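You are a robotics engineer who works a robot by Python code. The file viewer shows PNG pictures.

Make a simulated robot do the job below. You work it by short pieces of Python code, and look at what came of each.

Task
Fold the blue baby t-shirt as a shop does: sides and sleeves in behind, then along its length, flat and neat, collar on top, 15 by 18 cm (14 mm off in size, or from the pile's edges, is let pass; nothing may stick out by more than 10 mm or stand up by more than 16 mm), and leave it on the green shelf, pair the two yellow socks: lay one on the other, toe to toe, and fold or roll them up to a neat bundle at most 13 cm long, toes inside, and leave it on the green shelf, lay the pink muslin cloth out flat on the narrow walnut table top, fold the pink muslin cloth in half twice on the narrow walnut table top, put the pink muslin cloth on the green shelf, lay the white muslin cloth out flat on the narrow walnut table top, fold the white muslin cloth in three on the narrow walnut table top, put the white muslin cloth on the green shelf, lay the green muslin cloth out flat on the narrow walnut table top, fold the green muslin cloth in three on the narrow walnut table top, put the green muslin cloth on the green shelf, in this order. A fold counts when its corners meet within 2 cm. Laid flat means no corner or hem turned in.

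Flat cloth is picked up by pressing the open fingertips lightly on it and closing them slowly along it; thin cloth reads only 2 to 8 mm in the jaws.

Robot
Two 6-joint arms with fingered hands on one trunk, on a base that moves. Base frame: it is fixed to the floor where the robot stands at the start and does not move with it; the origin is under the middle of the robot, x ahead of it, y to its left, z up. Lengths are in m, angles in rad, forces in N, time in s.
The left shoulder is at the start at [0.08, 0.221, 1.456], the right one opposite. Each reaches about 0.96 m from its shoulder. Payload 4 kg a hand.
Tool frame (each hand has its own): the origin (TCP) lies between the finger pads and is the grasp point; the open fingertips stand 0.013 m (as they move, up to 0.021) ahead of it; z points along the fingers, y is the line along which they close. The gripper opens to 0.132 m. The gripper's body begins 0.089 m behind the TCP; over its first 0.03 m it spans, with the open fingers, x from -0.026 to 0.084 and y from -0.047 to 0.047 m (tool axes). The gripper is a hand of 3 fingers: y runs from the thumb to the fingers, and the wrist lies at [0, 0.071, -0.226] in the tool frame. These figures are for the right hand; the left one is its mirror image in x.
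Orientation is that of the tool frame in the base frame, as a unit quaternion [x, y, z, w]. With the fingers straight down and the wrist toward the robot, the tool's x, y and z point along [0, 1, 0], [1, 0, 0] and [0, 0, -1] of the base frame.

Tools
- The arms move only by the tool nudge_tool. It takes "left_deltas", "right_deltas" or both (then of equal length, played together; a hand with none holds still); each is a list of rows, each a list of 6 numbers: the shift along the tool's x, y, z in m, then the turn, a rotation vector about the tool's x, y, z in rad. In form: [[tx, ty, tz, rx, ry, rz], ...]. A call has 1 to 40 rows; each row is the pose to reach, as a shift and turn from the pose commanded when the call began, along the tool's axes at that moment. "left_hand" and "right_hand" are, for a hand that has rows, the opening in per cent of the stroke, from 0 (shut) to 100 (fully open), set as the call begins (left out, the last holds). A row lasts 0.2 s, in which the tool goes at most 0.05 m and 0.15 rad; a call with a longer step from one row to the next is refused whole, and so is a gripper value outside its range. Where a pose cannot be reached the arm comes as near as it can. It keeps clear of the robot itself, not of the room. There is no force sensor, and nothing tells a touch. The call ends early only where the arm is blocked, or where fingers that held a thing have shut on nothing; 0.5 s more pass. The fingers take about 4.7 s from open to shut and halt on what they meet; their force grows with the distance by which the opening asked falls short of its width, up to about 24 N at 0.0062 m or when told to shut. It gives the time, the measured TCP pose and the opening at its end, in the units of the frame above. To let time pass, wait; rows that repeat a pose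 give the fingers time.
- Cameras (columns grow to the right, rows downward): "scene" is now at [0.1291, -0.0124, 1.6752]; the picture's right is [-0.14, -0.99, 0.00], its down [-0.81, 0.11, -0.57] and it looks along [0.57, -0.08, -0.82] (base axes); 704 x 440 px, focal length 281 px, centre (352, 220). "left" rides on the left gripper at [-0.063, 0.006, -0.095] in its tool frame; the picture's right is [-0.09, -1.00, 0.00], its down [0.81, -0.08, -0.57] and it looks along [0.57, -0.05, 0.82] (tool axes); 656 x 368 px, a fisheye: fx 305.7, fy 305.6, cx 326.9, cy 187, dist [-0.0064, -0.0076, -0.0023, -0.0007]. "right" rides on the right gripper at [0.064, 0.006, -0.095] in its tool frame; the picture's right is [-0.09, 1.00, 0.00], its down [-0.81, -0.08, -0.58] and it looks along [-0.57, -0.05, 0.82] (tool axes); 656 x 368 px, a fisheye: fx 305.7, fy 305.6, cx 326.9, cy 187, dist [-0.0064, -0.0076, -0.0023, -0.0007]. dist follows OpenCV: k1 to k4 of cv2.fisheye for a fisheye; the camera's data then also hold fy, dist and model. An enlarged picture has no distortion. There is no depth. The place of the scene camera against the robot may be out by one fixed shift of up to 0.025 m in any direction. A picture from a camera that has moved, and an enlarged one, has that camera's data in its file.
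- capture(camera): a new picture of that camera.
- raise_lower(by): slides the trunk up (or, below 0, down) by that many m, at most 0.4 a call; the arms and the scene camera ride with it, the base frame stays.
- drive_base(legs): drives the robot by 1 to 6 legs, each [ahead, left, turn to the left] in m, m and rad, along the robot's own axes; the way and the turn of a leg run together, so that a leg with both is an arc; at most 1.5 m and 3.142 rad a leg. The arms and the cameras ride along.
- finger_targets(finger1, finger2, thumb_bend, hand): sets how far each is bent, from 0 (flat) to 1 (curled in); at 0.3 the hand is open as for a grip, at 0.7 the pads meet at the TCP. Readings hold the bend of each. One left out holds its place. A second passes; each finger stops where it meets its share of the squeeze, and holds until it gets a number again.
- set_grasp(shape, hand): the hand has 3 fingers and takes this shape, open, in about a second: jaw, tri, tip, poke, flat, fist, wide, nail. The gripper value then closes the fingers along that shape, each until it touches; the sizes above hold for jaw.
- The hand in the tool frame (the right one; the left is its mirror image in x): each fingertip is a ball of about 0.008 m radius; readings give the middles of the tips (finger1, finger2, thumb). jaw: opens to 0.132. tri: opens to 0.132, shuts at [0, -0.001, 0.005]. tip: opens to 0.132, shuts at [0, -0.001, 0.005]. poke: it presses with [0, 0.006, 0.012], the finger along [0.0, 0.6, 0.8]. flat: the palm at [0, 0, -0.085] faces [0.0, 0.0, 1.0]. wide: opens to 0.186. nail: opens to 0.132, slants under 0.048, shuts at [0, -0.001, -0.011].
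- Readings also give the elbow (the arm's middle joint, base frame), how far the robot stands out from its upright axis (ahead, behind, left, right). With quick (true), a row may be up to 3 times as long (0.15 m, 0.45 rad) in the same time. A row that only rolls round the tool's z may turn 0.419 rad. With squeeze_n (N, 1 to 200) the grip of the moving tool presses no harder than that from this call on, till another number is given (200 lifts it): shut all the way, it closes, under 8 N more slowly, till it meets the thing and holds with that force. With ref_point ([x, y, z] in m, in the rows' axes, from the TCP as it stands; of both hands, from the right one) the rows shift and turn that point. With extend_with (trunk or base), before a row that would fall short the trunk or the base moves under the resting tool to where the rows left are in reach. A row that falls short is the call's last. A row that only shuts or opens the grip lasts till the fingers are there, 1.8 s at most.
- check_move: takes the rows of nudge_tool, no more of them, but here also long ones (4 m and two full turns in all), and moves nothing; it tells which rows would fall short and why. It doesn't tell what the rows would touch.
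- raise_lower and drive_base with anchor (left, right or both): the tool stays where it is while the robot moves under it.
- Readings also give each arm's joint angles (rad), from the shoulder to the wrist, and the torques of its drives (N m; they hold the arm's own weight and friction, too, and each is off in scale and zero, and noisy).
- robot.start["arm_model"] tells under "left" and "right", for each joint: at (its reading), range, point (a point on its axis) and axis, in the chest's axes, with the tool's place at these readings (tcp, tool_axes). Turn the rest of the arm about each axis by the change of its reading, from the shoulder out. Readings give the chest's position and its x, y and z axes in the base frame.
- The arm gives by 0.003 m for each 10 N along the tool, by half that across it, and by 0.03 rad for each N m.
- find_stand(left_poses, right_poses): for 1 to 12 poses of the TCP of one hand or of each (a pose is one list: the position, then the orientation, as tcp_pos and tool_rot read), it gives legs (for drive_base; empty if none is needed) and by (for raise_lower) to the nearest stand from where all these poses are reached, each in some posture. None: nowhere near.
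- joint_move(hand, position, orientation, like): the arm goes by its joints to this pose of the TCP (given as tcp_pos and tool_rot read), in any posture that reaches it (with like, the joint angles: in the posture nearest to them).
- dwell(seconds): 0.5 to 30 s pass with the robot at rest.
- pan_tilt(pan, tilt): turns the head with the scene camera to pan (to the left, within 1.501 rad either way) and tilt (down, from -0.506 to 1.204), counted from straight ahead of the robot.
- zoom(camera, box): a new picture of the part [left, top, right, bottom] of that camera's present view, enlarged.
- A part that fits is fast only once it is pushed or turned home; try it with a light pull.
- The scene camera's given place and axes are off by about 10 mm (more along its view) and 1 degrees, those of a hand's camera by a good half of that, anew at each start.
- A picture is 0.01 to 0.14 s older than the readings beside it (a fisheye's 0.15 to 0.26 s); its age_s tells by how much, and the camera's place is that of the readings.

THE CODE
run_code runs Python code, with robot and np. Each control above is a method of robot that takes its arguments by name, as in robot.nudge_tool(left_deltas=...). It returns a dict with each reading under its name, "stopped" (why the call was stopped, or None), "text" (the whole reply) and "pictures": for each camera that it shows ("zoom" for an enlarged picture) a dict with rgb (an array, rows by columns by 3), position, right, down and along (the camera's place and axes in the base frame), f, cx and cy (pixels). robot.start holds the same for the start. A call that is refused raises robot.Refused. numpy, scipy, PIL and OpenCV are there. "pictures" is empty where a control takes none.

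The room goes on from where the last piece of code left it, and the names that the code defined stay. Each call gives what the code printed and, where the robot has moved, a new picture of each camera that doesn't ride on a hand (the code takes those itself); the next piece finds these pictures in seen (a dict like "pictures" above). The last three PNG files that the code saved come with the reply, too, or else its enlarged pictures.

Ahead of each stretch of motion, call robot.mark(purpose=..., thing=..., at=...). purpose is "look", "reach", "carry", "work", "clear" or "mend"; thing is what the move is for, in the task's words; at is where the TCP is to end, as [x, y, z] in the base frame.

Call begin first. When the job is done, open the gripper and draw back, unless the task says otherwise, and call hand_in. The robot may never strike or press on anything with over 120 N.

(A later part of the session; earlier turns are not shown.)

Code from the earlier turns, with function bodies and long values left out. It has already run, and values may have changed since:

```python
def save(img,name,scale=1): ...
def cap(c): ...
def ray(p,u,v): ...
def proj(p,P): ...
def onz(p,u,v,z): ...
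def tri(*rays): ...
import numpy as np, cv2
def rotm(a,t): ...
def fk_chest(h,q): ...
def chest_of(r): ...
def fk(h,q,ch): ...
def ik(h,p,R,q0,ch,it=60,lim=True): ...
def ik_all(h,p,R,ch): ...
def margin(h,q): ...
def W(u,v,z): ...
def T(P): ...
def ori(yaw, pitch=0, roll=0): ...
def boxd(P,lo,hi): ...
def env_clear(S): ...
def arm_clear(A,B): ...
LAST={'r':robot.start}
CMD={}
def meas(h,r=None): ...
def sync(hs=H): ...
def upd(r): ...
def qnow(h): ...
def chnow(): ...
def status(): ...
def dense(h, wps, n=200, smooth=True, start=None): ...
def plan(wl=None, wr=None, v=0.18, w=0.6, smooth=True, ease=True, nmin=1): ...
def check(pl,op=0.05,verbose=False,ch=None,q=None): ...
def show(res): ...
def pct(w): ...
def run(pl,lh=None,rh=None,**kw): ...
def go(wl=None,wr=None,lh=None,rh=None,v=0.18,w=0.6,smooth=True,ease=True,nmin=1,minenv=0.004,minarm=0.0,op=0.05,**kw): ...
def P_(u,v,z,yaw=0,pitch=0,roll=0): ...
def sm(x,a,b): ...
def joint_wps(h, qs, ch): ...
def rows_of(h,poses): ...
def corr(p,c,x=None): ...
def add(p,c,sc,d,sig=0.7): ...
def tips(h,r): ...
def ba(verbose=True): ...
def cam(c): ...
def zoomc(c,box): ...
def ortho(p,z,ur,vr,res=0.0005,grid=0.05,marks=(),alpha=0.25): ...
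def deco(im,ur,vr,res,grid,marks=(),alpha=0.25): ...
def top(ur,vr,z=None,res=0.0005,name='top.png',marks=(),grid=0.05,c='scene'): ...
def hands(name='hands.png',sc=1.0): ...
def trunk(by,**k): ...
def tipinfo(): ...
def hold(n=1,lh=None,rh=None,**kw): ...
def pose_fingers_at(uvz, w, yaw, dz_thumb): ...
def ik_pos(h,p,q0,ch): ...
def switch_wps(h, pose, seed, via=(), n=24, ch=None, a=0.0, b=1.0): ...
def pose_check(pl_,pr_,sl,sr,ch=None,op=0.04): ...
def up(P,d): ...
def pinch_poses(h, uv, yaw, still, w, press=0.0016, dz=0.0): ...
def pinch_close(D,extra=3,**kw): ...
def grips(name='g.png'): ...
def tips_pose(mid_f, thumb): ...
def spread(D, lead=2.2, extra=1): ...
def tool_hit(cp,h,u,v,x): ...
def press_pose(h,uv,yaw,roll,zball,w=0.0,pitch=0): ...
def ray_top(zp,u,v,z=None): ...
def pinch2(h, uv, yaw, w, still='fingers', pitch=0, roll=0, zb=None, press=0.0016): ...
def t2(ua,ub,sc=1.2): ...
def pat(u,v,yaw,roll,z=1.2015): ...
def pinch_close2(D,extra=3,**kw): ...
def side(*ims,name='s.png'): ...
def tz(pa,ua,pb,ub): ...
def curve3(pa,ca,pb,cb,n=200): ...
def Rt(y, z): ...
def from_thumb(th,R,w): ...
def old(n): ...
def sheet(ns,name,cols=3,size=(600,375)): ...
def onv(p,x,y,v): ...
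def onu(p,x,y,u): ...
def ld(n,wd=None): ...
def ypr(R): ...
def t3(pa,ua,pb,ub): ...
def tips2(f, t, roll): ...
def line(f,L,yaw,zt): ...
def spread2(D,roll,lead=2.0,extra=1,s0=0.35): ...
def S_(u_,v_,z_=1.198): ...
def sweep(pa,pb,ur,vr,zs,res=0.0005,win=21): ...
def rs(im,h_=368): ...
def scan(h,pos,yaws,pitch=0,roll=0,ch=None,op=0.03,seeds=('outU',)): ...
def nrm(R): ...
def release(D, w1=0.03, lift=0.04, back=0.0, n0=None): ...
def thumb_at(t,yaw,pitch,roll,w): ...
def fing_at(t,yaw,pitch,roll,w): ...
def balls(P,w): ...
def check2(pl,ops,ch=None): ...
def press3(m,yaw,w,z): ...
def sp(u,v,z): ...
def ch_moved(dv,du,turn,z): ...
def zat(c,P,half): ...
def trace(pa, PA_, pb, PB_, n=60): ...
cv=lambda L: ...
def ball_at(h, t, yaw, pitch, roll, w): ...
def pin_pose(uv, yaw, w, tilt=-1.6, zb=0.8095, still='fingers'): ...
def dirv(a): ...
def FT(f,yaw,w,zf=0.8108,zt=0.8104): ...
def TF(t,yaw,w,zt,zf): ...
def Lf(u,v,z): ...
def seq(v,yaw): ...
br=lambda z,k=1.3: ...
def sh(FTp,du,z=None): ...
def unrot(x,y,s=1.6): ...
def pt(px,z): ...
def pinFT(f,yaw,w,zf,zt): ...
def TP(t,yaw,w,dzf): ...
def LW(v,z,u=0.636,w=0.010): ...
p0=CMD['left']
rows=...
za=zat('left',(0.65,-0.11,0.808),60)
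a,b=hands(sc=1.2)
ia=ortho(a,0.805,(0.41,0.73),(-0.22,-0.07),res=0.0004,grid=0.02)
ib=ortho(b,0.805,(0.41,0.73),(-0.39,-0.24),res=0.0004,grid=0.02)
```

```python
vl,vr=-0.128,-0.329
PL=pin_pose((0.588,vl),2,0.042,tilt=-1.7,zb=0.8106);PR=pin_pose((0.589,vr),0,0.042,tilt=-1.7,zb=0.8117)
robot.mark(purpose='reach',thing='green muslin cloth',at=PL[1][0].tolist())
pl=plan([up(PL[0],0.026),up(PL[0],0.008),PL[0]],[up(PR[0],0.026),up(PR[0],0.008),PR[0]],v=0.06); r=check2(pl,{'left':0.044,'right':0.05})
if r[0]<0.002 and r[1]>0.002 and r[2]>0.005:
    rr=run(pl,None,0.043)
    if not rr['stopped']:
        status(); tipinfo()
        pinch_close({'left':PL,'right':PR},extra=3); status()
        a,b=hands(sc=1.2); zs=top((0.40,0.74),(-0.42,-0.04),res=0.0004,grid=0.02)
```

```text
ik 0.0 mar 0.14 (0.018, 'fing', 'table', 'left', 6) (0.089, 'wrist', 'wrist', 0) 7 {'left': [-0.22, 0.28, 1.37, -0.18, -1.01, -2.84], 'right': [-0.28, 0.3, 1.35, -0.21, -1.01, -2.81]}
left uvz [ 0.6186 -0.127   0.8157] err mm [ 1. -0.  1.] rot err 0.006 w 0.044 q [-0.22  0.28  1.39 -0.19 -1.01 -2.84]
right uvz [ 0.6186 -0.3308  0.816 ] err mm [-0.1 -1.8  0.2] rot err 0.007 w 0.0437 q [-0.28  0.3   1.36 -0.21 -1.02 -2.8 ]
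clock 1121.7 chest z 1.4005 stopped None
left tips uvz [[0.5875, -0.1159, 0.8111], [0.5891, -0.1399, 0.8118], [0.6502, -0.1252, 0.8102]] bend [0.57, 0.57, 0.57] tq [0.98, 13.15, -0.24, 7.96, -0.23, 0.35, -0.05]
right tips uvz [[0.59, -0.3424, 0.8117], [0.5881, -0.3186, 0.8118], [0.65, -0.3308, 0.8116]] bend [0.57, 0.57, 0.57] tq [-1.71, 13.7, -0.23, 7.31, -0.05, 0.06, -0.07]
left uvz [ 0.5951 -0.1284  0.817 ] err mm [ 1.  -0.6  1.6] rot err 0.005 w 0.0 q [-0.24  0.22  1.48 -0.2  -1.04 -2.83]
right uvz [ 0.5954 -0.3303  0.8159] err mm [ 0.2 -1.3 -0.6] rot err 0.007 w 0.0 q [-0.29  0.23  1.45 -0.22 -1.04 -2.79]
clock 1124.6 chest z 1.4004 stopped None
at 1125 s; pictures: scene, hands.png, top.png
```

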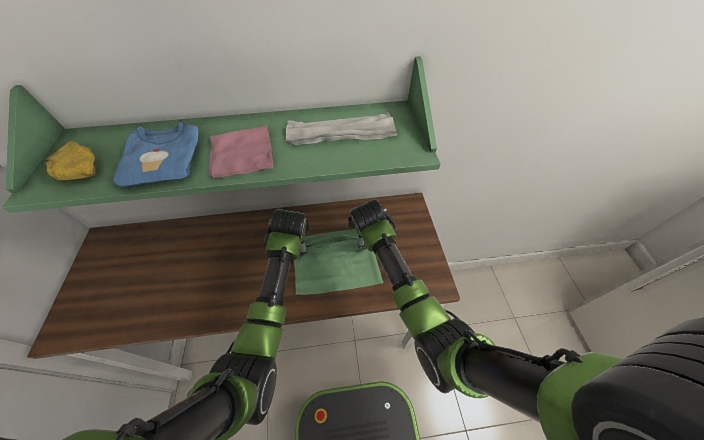

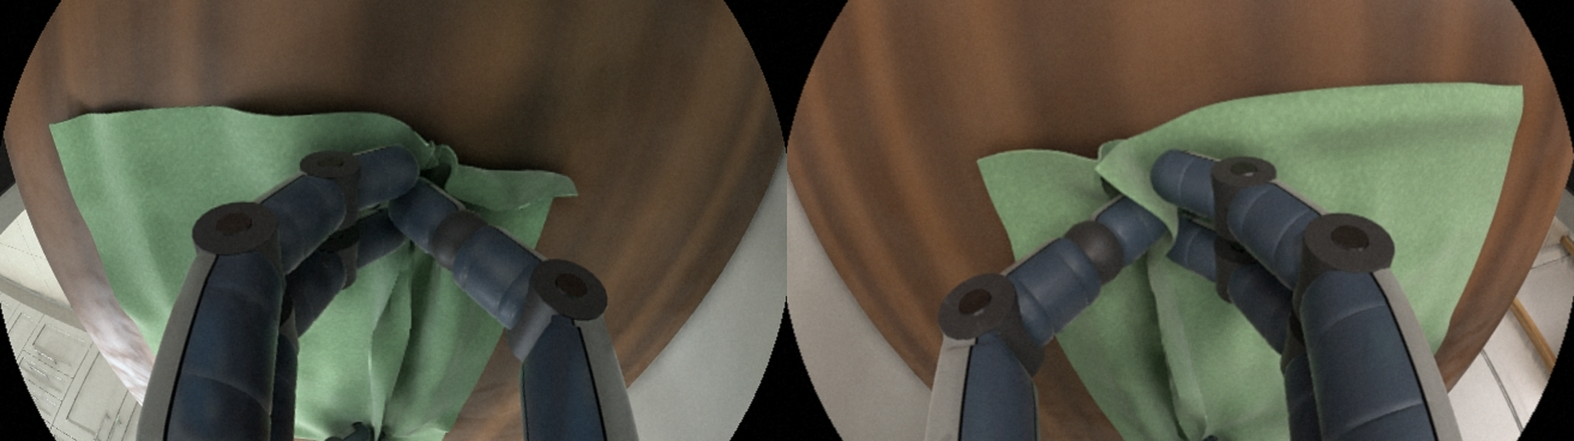

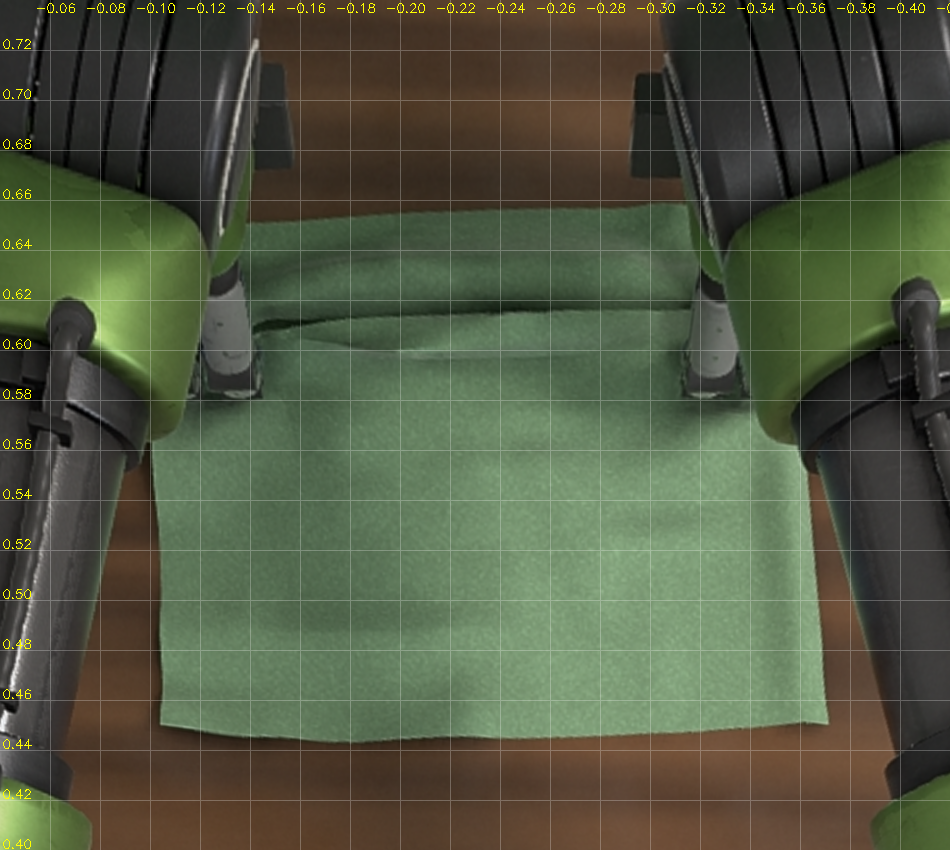

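```python
za=zoomc('left',[280,70,500,290]);zb=zoomc('right',[200,70,420,290]); side(br(za,1.6),br(zb,1.2),name='a.png')
za=zoomc('left',[270,210,400,368]);zb=zoomc('right',[270,210,400,368]); side(br(za,1.5),br(zb,1.3),name='b.png')
print(LAST['r']['left_bend'],LAST['r']['right_bend'])
```

```text
[0.71, 0.71, 0.7] [0.72, 0.72, 0.68]
at 1125 s; pictures: a.png, b.png
```

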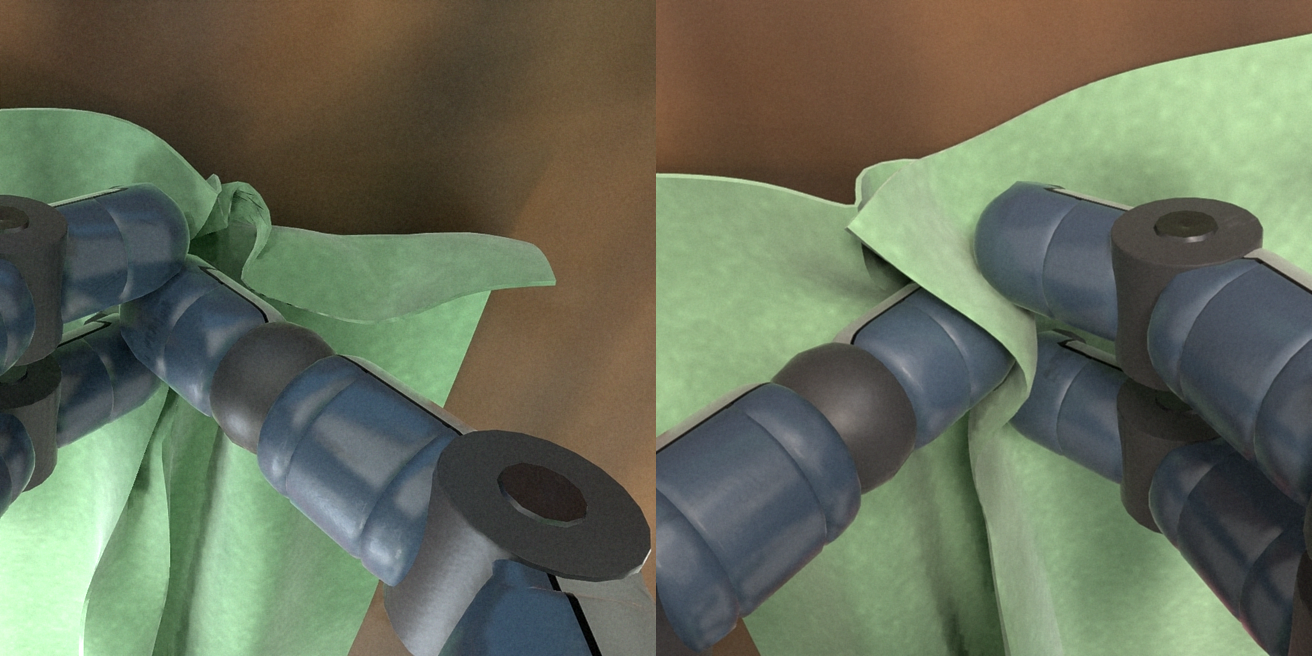

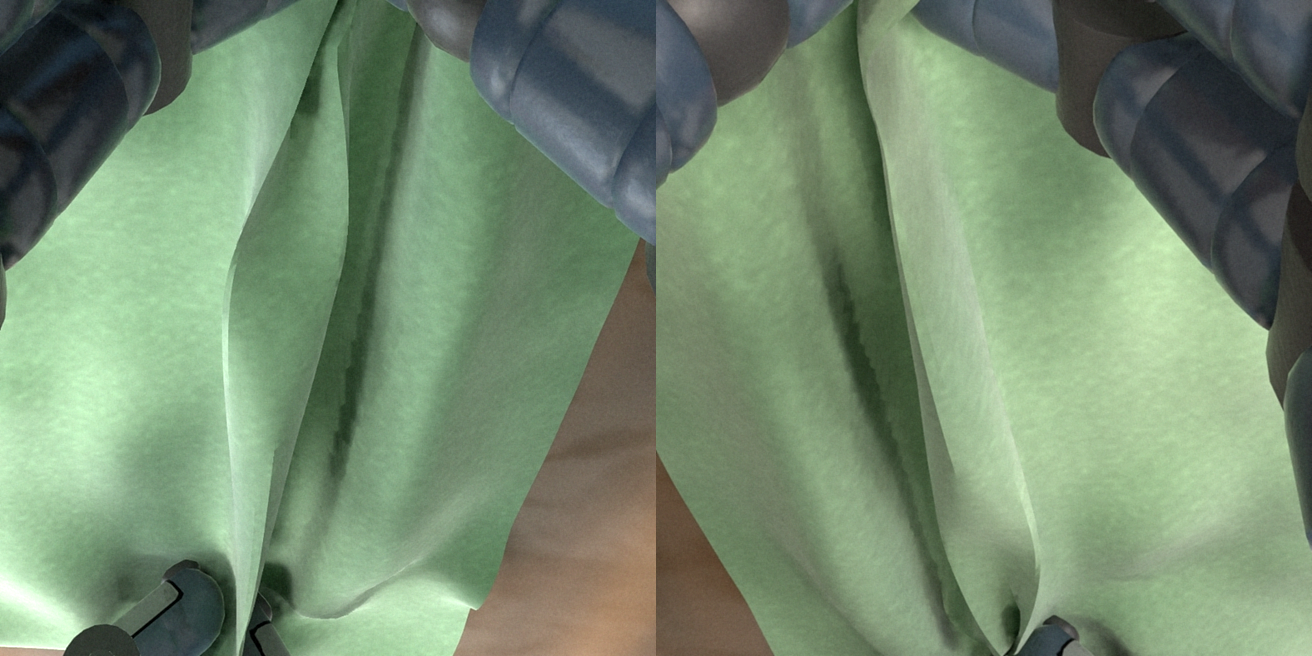

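```python
import inspect
status(); tipinfo()
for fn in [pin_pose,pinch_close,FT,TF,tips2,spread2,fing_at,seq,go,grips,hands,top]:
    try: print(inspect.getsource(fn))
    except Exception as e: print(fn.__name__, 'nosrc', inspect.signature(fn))
grips()
```

```text
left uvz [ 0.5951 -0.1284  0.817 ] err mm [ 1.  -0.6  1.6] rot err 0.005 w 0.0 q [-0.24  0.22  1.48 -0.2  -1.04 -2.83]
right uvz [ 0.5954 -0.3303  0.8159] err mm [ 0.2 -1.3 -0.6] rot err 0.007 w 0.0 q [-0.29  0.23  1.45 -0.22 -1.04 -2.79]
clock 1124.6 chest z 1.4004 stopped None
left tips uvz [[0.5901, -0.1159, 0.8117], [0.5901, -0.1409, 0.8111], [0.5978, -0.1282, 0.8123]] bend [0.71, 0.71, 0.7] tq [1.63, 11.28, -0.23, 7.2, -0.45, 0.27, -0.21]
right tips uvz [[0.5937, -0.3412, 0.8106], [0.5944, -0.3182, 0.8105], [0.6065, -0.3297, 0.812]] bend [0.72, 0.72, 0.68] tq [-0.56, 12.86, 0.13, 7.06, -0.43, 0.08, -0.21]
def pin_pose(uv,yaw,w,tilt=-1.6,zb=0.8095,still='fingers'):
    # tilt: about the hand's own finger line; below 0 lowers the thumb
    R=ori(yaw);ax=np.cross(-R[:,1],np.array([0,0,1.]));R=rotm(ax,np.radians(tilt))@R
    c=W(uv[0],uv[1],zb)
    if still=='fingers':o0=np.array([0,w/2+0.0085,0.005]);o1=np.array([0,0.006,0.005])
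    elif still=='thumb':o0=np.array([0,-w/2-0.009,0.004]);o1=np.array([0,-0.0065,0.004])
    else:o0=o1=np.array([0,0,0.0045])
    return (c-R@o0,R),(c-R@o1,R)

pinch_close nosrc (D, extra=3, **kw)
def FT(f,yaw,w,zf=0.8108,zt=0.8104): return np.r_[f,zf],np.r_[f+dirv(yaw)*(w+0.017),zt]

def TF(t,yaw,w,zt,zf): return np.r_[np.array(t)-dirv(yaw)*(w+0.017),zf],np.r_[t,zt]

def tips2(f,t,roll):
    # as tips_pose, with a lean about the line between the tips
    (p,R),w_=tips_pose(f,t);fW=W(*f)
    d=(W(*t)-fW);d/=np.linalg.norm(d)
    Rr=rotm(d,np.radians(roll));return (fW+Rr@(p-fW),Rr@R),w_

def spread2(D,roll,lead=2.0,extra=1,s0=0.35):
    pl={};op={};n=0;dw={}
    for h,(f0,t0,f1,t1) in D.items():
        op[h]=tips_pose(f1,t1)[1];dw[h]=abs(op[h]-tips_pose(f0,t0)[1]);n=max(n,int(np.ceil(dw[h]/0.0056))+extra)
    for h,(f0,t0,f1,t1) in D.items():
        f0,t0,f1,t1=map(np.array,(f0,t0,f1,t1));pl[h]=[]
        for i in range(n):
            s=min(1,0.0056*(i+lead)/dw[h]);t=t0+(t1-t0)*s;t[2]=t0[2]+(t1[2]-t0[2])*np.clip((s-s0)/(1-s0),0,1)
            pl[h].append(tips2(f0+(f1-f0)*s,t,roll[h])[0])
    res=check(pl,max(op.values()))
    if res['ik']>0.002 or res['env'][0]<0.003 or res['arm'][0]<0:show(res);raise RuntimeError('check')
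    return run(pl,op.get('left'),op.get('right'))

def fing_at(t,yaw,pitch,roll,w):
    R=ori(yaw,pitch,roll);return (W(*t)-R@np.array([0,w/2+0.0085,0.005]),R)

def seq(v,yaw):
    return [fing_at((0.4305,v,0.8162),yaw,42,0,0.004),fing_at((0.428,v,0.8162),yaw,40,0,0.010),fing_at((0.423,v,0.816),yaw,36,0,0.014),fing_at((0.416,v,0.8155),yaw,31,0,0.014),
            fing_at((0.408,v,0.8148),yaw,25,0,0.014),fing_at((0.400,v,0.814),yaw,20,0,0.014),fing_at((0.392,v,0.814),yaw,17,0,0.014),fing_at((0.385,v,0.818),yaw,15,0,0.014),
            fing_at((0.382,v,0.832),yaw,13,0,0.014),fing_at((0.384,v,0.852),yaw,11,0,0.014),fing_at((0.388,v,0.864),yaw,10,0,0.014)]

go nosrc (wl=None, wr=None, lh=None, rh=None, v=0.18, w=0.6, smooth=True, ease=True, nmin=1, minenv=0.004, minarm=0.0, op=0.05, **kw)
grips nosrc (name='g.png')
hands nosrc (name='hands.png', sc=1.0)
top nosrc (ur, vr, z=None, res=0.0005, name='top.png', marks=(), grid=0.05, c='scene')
at 1125 s; pictures: g.png
```

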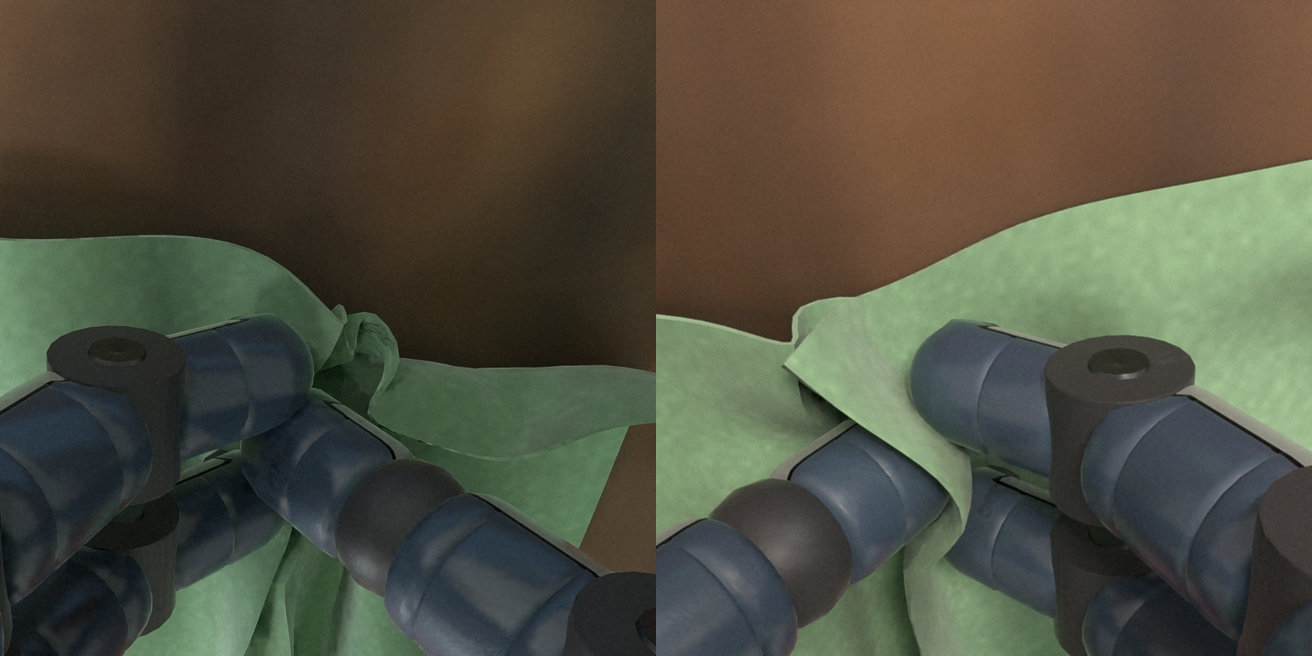

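```python
a,b=hands(sc=1.2)
top((0.40,0.72),(-0.44,-0.04),res=0.0004)
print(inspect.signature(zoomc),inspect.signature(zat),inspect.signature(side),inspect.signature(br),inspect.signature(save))
```

```text
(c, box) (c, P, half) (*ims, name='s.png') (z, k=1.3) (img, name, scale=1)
at 1125 s; pictures: hands.png, top.png
```

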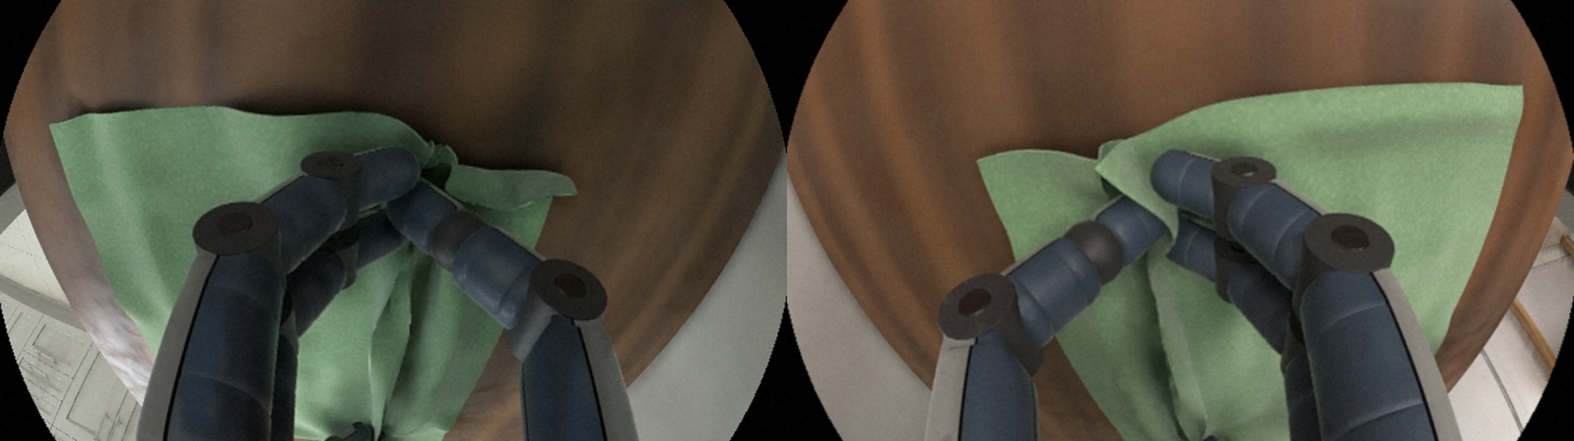

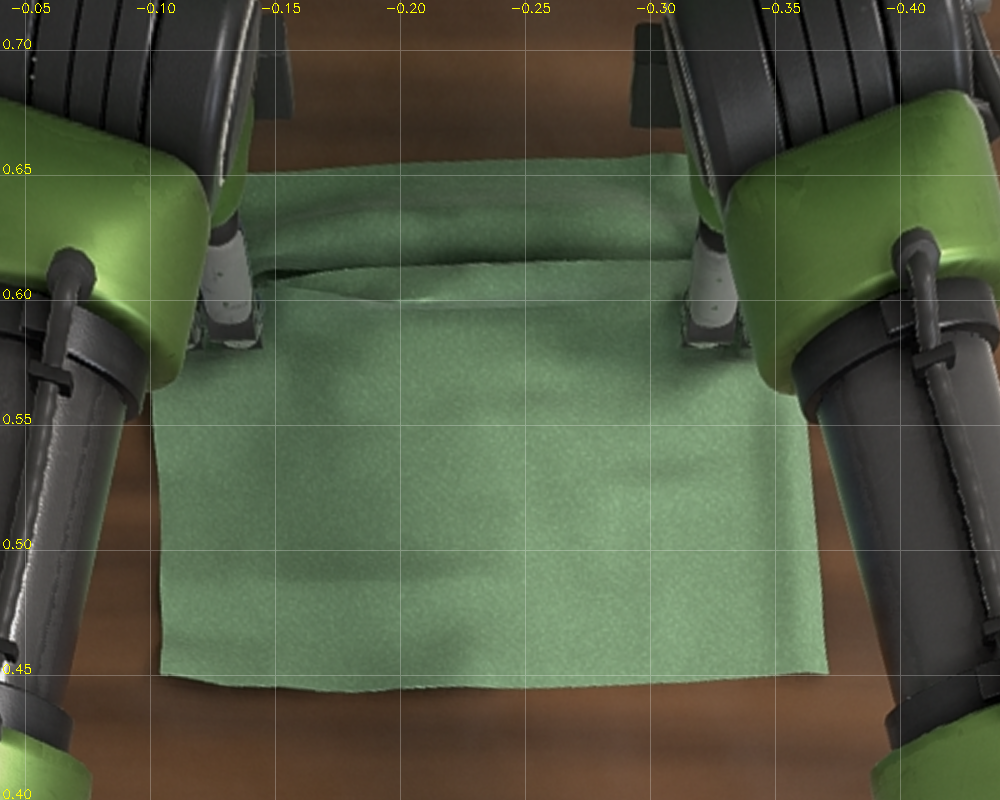

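```python
f=np.array([0.589,-0.1285])
D={'left':FT(f,2,0.0,0.8110,0.8116)+FT(f,4,0.046,0.8108,0.8104)}
robot.mark(purpose='mend',thing='green muslin cloth',at=[float(x) for x in W(0.62,-0.126,0.816)])
r=spread2(D,{'left':0},lead=1.0,extra=1)
status();tipinfo()
a,b=hands(sc=1.2)
top((0.40,0.72),(-0.44,-0.04),res=0.0004)
```

```text
left uvz [ 0.6211 -0.1264  0.8157] err mm [ 1.1 -0.1  0.6] rot err 0.006 w 0.0466 q [-0.23  0.28  1.38 -0.22 -1.01 -2.79]
right uvz [ 0.5954 -0.3304  0.8158] err mm [ 0.2 -1.4 -0.7] rot err 0.007 w 0.0 q [-0.29  0.23  1.45 -0.22 -1.04 -2.79]
clock 1127.7 chest z 1.4004 stopped None
left tips uvz [[0.59, -0.1158, 0.8113], [0.5911, -0.1403, 0.811], [0.6537, -0.1237, 0.8108]] bend [0.56, 0.56, 0.55] tq [1.03, 14.07, -0.24, 7.73, -0.24, 0.35, -0.15]
right tips uvz [[0.5937, -0.3413, 0.8105], [0.5944, -0.3183, 0.8104], [0.6047, -0.3296, 0.8108]] bend [0.72, 0.72, 0.68] tq [-0.72, 12.8, -0.39, 6.85, -0.25, 0.14, -0.21]
at 1128 s; pictures: scene, hands.png, top.png
```

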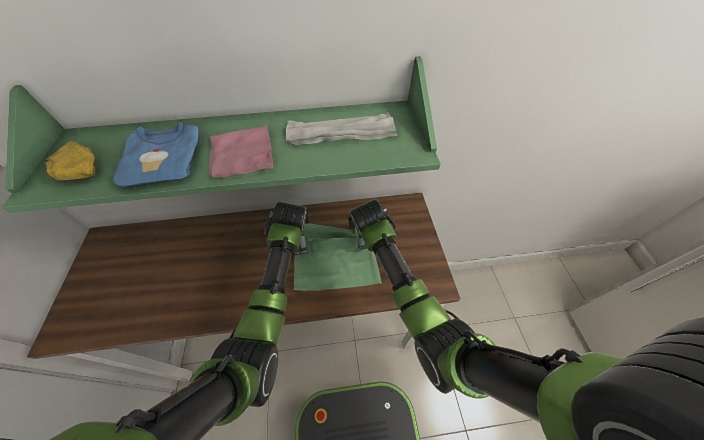

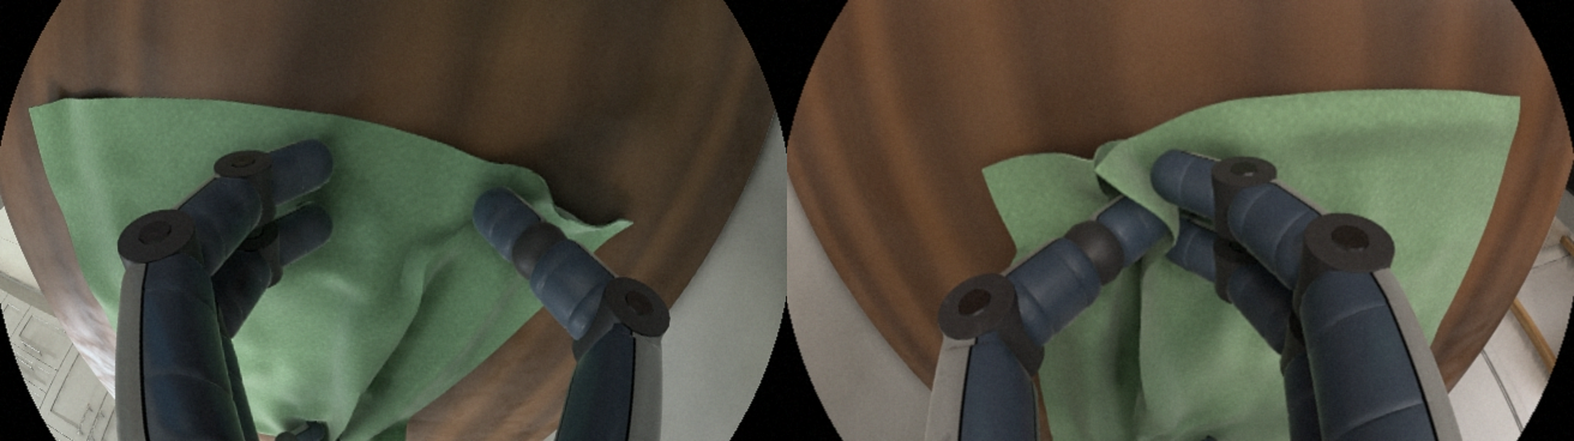

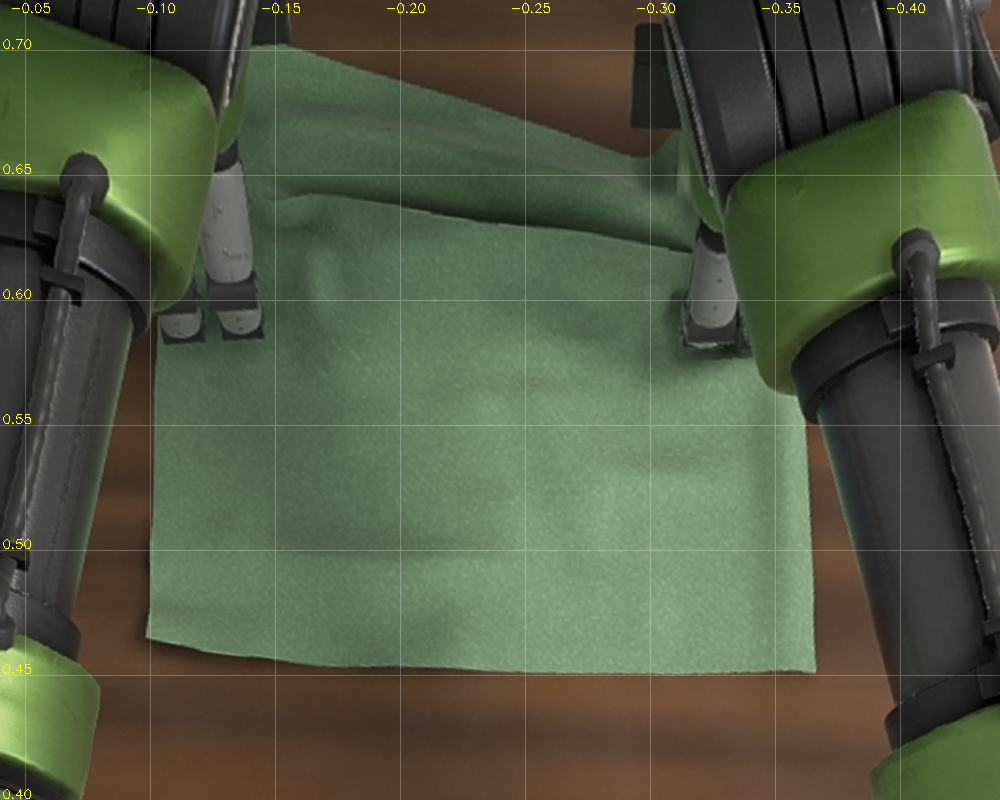

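```python
im=ortho(a,0.804,(0.42,0.76),(-0.24,-0.06),res=0.0004,grid=0.02)
save(im,'o.png')
z=zat('left',W(0.68,-0.115,0.807),70); save(br(z,1.5),'z.png')
```

```text
at 1128 s; pictures: o.png, z.png
```

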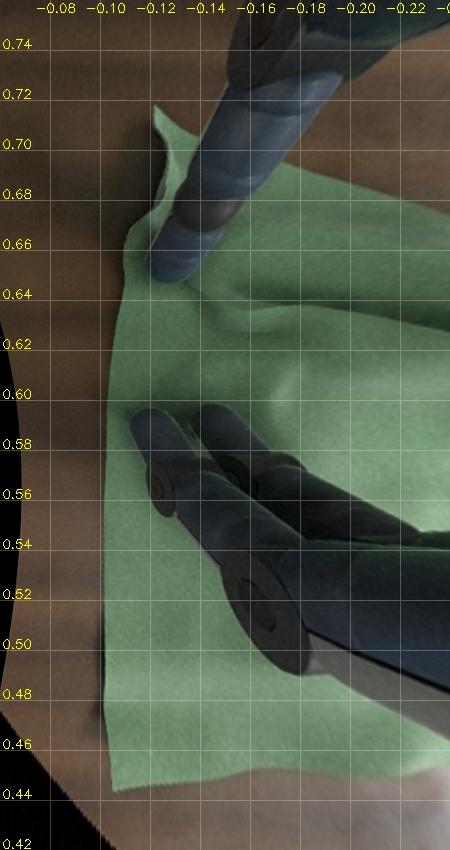

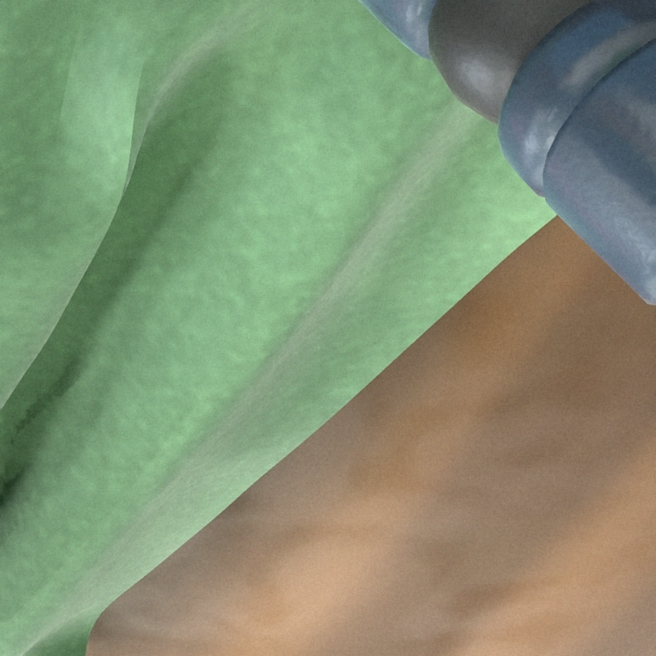

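```python
z=zoomc('left',(400,100,560,260)); save(br(z,1.5),'z.png')
```

```text
at 1128 s; pictures: z.png
```

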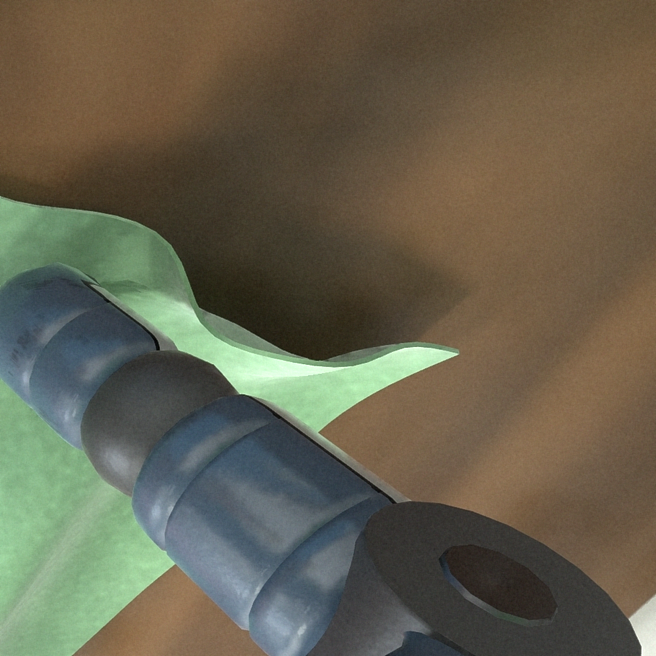

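```python
f3=np.array([0.5895,-0.1282,0.8108])
tA=np.array([0.654,-0.124,0.8104]); tB=np.array([0.690,-0.139,0.821])
# thumb hops out
rows=[]
wA=tips_pose(f3,tA)[1]; wB=tips_pose(f3,tB)[1]; print(wA,wB)
n=int(np.ceil((wB-wA)/0.0056))+1
for i in range(n):
    s=min(1,0.0056*(i+0.7)/(wB-wA)); t=tA+(tB-tA)*s; t[2]=tA[2]+(0.826-tA[2])*min(1,(i+1)/2) if i<n-2 else tB[2]
    rows.append(tips2(f3,t,0)[0])
L=np.linalg.norm((tB-f3)[:2])
def th(yawd,z):
    t=np.r_[f3[:2]+dirv(yawd)*L,z]; return t
y0=np.degrees(np.arctan2(tB[1]-f3[1],tB[0]-f3[0])); print(y0,L)
for yw,z in [(y0,0.815),(y0+2,0.8132),(y0+5,0.813),(y0+8,0.813),(y0+10.5,0.8125),(y0+12,0.811),(y0+12.5,0.8092)]+[(y0+12.5,0.8088)]*3:
    t=th(yw,z); rows.append(tips2(f3,t,0)[0]); print(np.round(t,4))
pl={'left':rows}
print(check2(pl,{'left':wB,'right':0.0}))
```

```text
0.0476378372162931 0.08459197802976366
-6.1336198534703925 0.10107863275687885
[ 0.69  -0.139  0.815]
[ 0.6903 -0.1355  0.8132]
[ 0.6906 -0.1302  0.813 ]
[ 0.6905 -0.1249  0.813 ]
[ 0.6903 -0.1205  0.8125]
[ 0.69   -0.1179  0.811 ]
[ 0.69   -0.117   0.8092]
[ 0.69   -0.117   0.8088]
[ 0.69   -0.117   0.8088]
[ 0.69   -0.117   0.8088]
ik 0.0052 mar 0.0 (0.014, 'fing', 'table', 'left', 1) (0.093, 'wrist', 'wrist', 0) 18 {'left': [-0.21, 0.35, 1.27, -0.23, -0.99, -2.76]}
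(np.float64(0.005217985937960135), 0.014, 0.093)
at 1128 s; pictures: none, as the robot has not moved
```

```python
f0=np.array([0.5895,-0.1282,0.8108]); f3=np.array([0.599,-0.139,0.8108])
L=0.091
def th(yawd,z): return np.r_[f3[:2]+dirv(yawd)*L,z]
tA=np.array([0.654,-0.124,0.8104]); tB=th(0,0.821)
wA=tips_pose(f0,tA)[1]; wB=tips_pose(f3,tB)[1]; print(wA,wB)
rows=[]
for s,zf,zt in [(0.03,0.816,0.817),(0.25,0.821,0.824),(0.55,0.821,0.827),(0.85,0.817,0.826),(1,0.813,0.822),(1,0.811,0.818)]:
    f=f0+(f3-f0)*s; f[2]=zf; t=tA+(tB-tA)*s; t[2]=zt
    rows.append(tips2(f,t,0)[0])
for yw,z in [(0.5,0.8142),(3,0.813),(6,0.8128),(9,0.8128),(11.5,0.8124),(13.3,0.811),(14,0.8092)]+[(14,0.8086)]*3:
    t=th(yw,z); rows.append(tips2(f3,t,0)[0]); print(np.round(t,4))
pl={'left':rows}
res=check2(pl,{'left':wB,'right':0.0})
if res[0]<0.002:
    robot.mark(purpose='mend',thing='green muslin cloth',at=[float(x) for x in rows[-1][0]])
    r=run(pl,wB,None); robot.dwell(seconds=2.0)
    status();tipinfo()
    a,b=hands(sc=1.2)
    z=zoomc('left',(420,100,580,260)); save(br(z,1.5),'z.png')
```

```text
0.0476378372162931 0.0745698640383396
[ 0.69   -0.1382  0.8142]
[ 0.6899 -0.1342  0.813 ]
[ 0.6895 -0.1295  0.8128]
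[ 0.6889 -0.1248  0.8128]
[ 0.6882 -0.1209  0.8124]
[ 0.6876 -0.1181  0.811 ]
[ 0.6873 -0.117   0.8092]
[ 0.6873 -0.117   0.8086]
[ 0.6873 -0.117   0.8086]
[ 0.6873 -0.117   0.8086]
ik 0.0 mar 0.16 (0.018, 'fing', 'table', 'left', 5) (0.085, 'wrist', 'wrist', 9) 16 {'left': [-0.24, 0.38, 1.23, -0.33, -1.03, -2.58]}
left uvz [ 0.6434 -0.1285  0.8155] err mm [ 0.5 -0.4  1.3] rot err 0.005 w 0.0746 q [-0.24  0.37  1.26 -0.34 -1.04 -2.58]
right uvz [ 0.5954 -0.3304  0.8158] err mm [ 0.2 -1.4 -0.7] rot err 0.007 w 0.0 q [-0.29  0.23  1.45 -0.22 -1.04 -2.79]
clock 1131.0 chest z 1.4004 stopped None
left tips uvz [[0.5971, -0.1275, 0.8121], [0.6022, -0.1516, 0.8115], [0.6901, -0.1169, 0.81]] bend [0.48, 0.48, 0.47] tq [1.2, 14.2, -0.2, 7.32, -0.21, 0.05, -0.12]
right tips uvz [[0.5937, -0.3413, 0.8105], [0.5944, -0.3183, 0.8104], [0.6047, -0.3296, 0.8108]] bend [0.72, 0.72, 0.68] tq [-0.46, 13.21, 0.23, 7.33, -0.24, 0.03, -0.17]
at 1133 s; pictures: scene, hands.png, z.png
```

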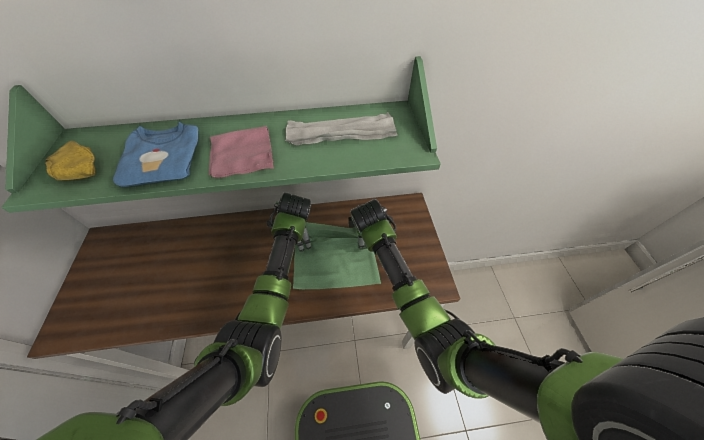

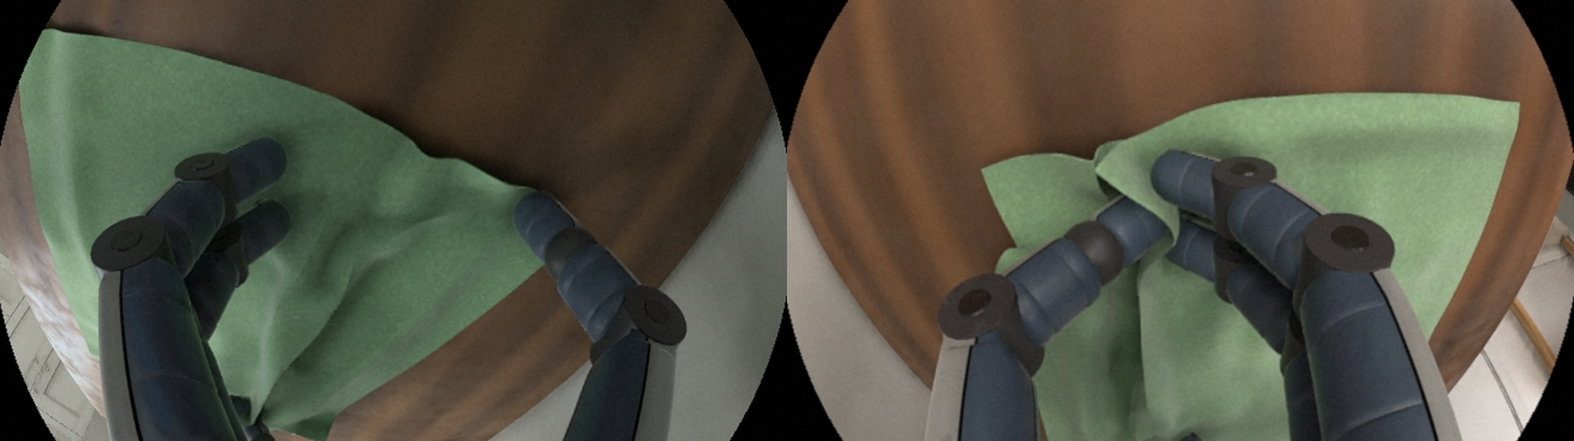

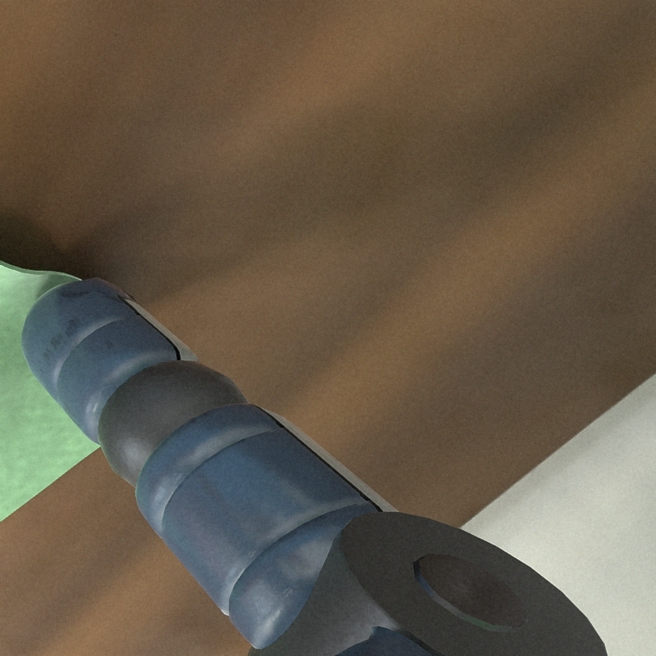

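```python
tA=th(14,0.8086); 
A,B=pin_pose((0.599,-0.139),2,0.044,tilt=-1.6,zb=0.8110)
tB=np.r_[f3[:2]+dirv(2)*0.061,0.8094]
rows=[]
for s,zt in [(0.05,0.816),(0.25,0.822),(0.45,0.823),(0.65,0.823),(0.85,0.821),(1,0.818),(1,0.814)]:
    t=tA+(tB-tA)*s; t[2]=zt; f=f3.copy(); f[2]=0.8118
    rows.append(tips2(f,t,0)[0])
rows+= [A,A]
pl={'left':rows}
res=check2(pl,{'left':0.0746,'right':0.0})
if res[0]<0.002:
    robot.mark(purpose='reach',thing='green muslin cloth',at=[float(x) for x in A[0]])
    r=run(pl,0.044,None)
    status();tipinfo()
    a,b=hands(sc=1.2)
    top((0.40,0.74),(-0.44,-0.04),res=0.0004)
```

```text
ik 0.0 mar 0.18 (0.016, 'fing', 'table', 'left', 3) (0.075, 'wrist', 'wrist', 1) 9 {'left': [-0.24, 0.33, 1.31, -0.2, -0.99, -2.82]}
STOPPED stopped in row 5 (left hand): the held thing left the tool; the commanded pose is now the measured one
left uvz [ 0.633  -0.1352  0.8207] err mm [0. 0. 0.] rot err 0.0 w 0.0435 q [-0.27  0.23  1.43 -0.35 -0.88 -2.66]
right uvz [ 0.5953 -0.3303  0.8158] err mm [ 0.1 -1.3 -0.7] rot err 0.007 w 0.0 q [-0.29  0.23  1.45 -0.22 -1.05 -2.79]
clock 1135.1 chest z 1.4003 stopped stopped in row 5 (left hand): the held thing left the tool; the commanded pose is now the measured one
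left tips uvz [[0.6032, -0.126, 0.8107], [0.6051, -0.1499, 0.8112], [0.6646, -0.1323, 0.8209]] bend [0.57, 0.57, 0.57] tq [0.74, 13.34, -0.14, 9.32, -0.3, 0.51, -0.1]
right tips uvz [[0.5935, -0.3412, 0.8105], [0.5943, -0.3182, 0.8104], [0.6045, -0.3296, 0.8108]] bend [0.72, 0.73, 0.68] tq [-1.48, 15.63, 0.05, 9.36, -0.16, 0.3, -0.15]
at 1136 s; pictures: scene, hands.png, top.png
```

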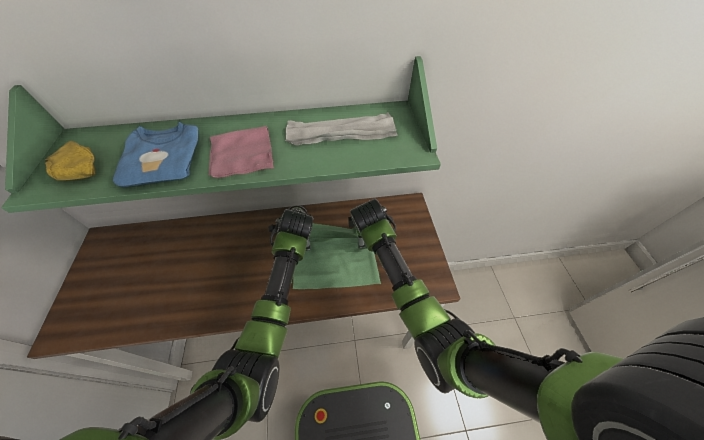

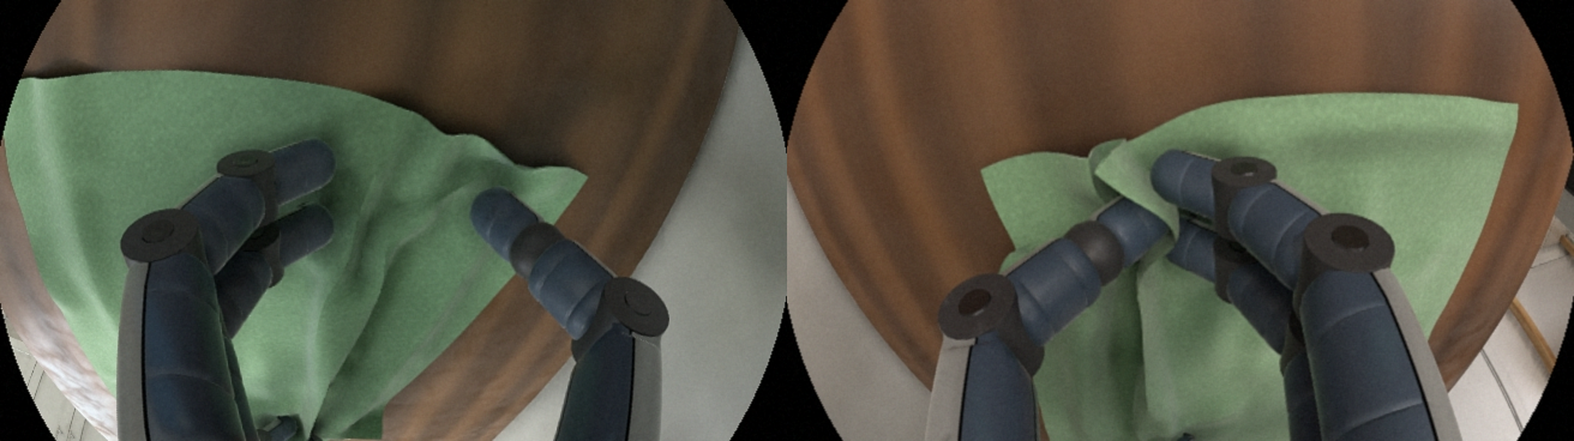

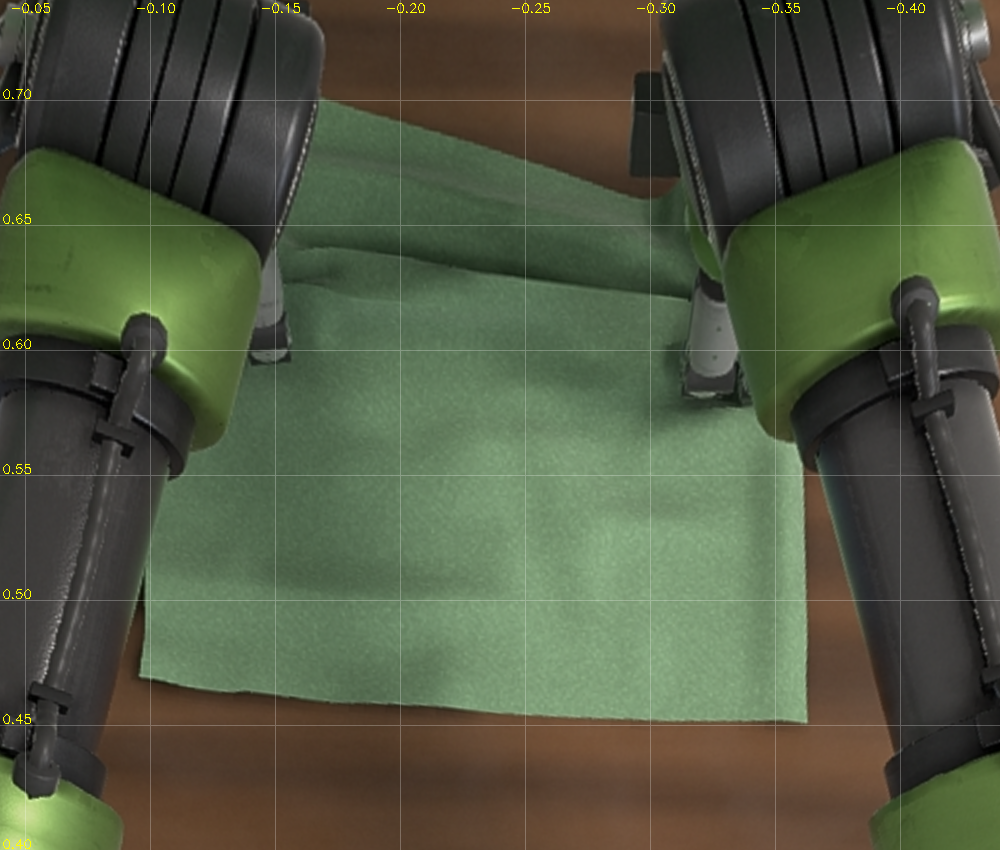

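```python
A,B=pin_pose((0.604,-0.138),2,0.0435,tilt=-1.5,zb=0.8112)
robot.mark(purpose='reach',thing='green muslin cloth',at=[float(x) for x in B[0]])
r=go([A],None,v=0.06,w=0.4,nmin=3,minenv=-0.01)
tipinfo()
r=pinch_close({'left':(A,B)},extra=3)
status();tipinfo()
grips()
top((0.40,0.74),(-0.44,-0.04),res=0.0004)
```

```text
left tips uvz [[0.6038, -0.1262, 0.8105], [0.6041, -0.1502, 0.8112], [0.6654, -0.1367, 0.8109]] bend [0.57, 0.57, 0.57] tq [1.23, 16.08, -0.32, 8.71, -0.12, 0.43, -0.1]
right tips uvz [[0.5935, -0.3411, 0.8107], [0.5943, -0.3181, 0.8106], [0.6049, -0.3304, 0.8128]] bend [0.72, 0.73, 0.68] tq [-1.35, 14.83, -0.18, 9.36, -0.25, 0.41, -0.18]
left uvz [ 0.6101 -0.1378  0.8169] err mm [-0.1  0.   0.9] rot err 0.004 w 0.0 q [-0.25  0.26  1.42 -0.2  -1.03 -2.82]
right uvz [ 0.5953 -0.3302  0.816 ] err mm [ 0.1 -1.2 -0.5] rot err 0.007 w 0.0 q [-0.29  0.23  1.45 -0.22 -1.05 -2.79]
clock 1140.2 chest z 1.4004 stopped None
left tips uvz [[0.6072, -0.1269, 0.8105], [0.6066, -0.1495, 0.8121], [0.6167, -0.1383, 0.8127]] bend [0.72, 0.72, 0.7] tq [0.65, 13.42, -0.2, 8.66, -0.23, 0.37, -0.11]
right tips uvz [[0.5935, -0.3411, 0.8107], [0.5943, -0.3181, 0.8106], [0.6049, -0.3304, 0.8128]] bend [0.72, 0.73, 0.68] tq [-1.12, 15.69, -0.27, 9.2, -0.29, 0.44, -0.11]
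at 1141 s; pictures: scene, g.png, top.png
```

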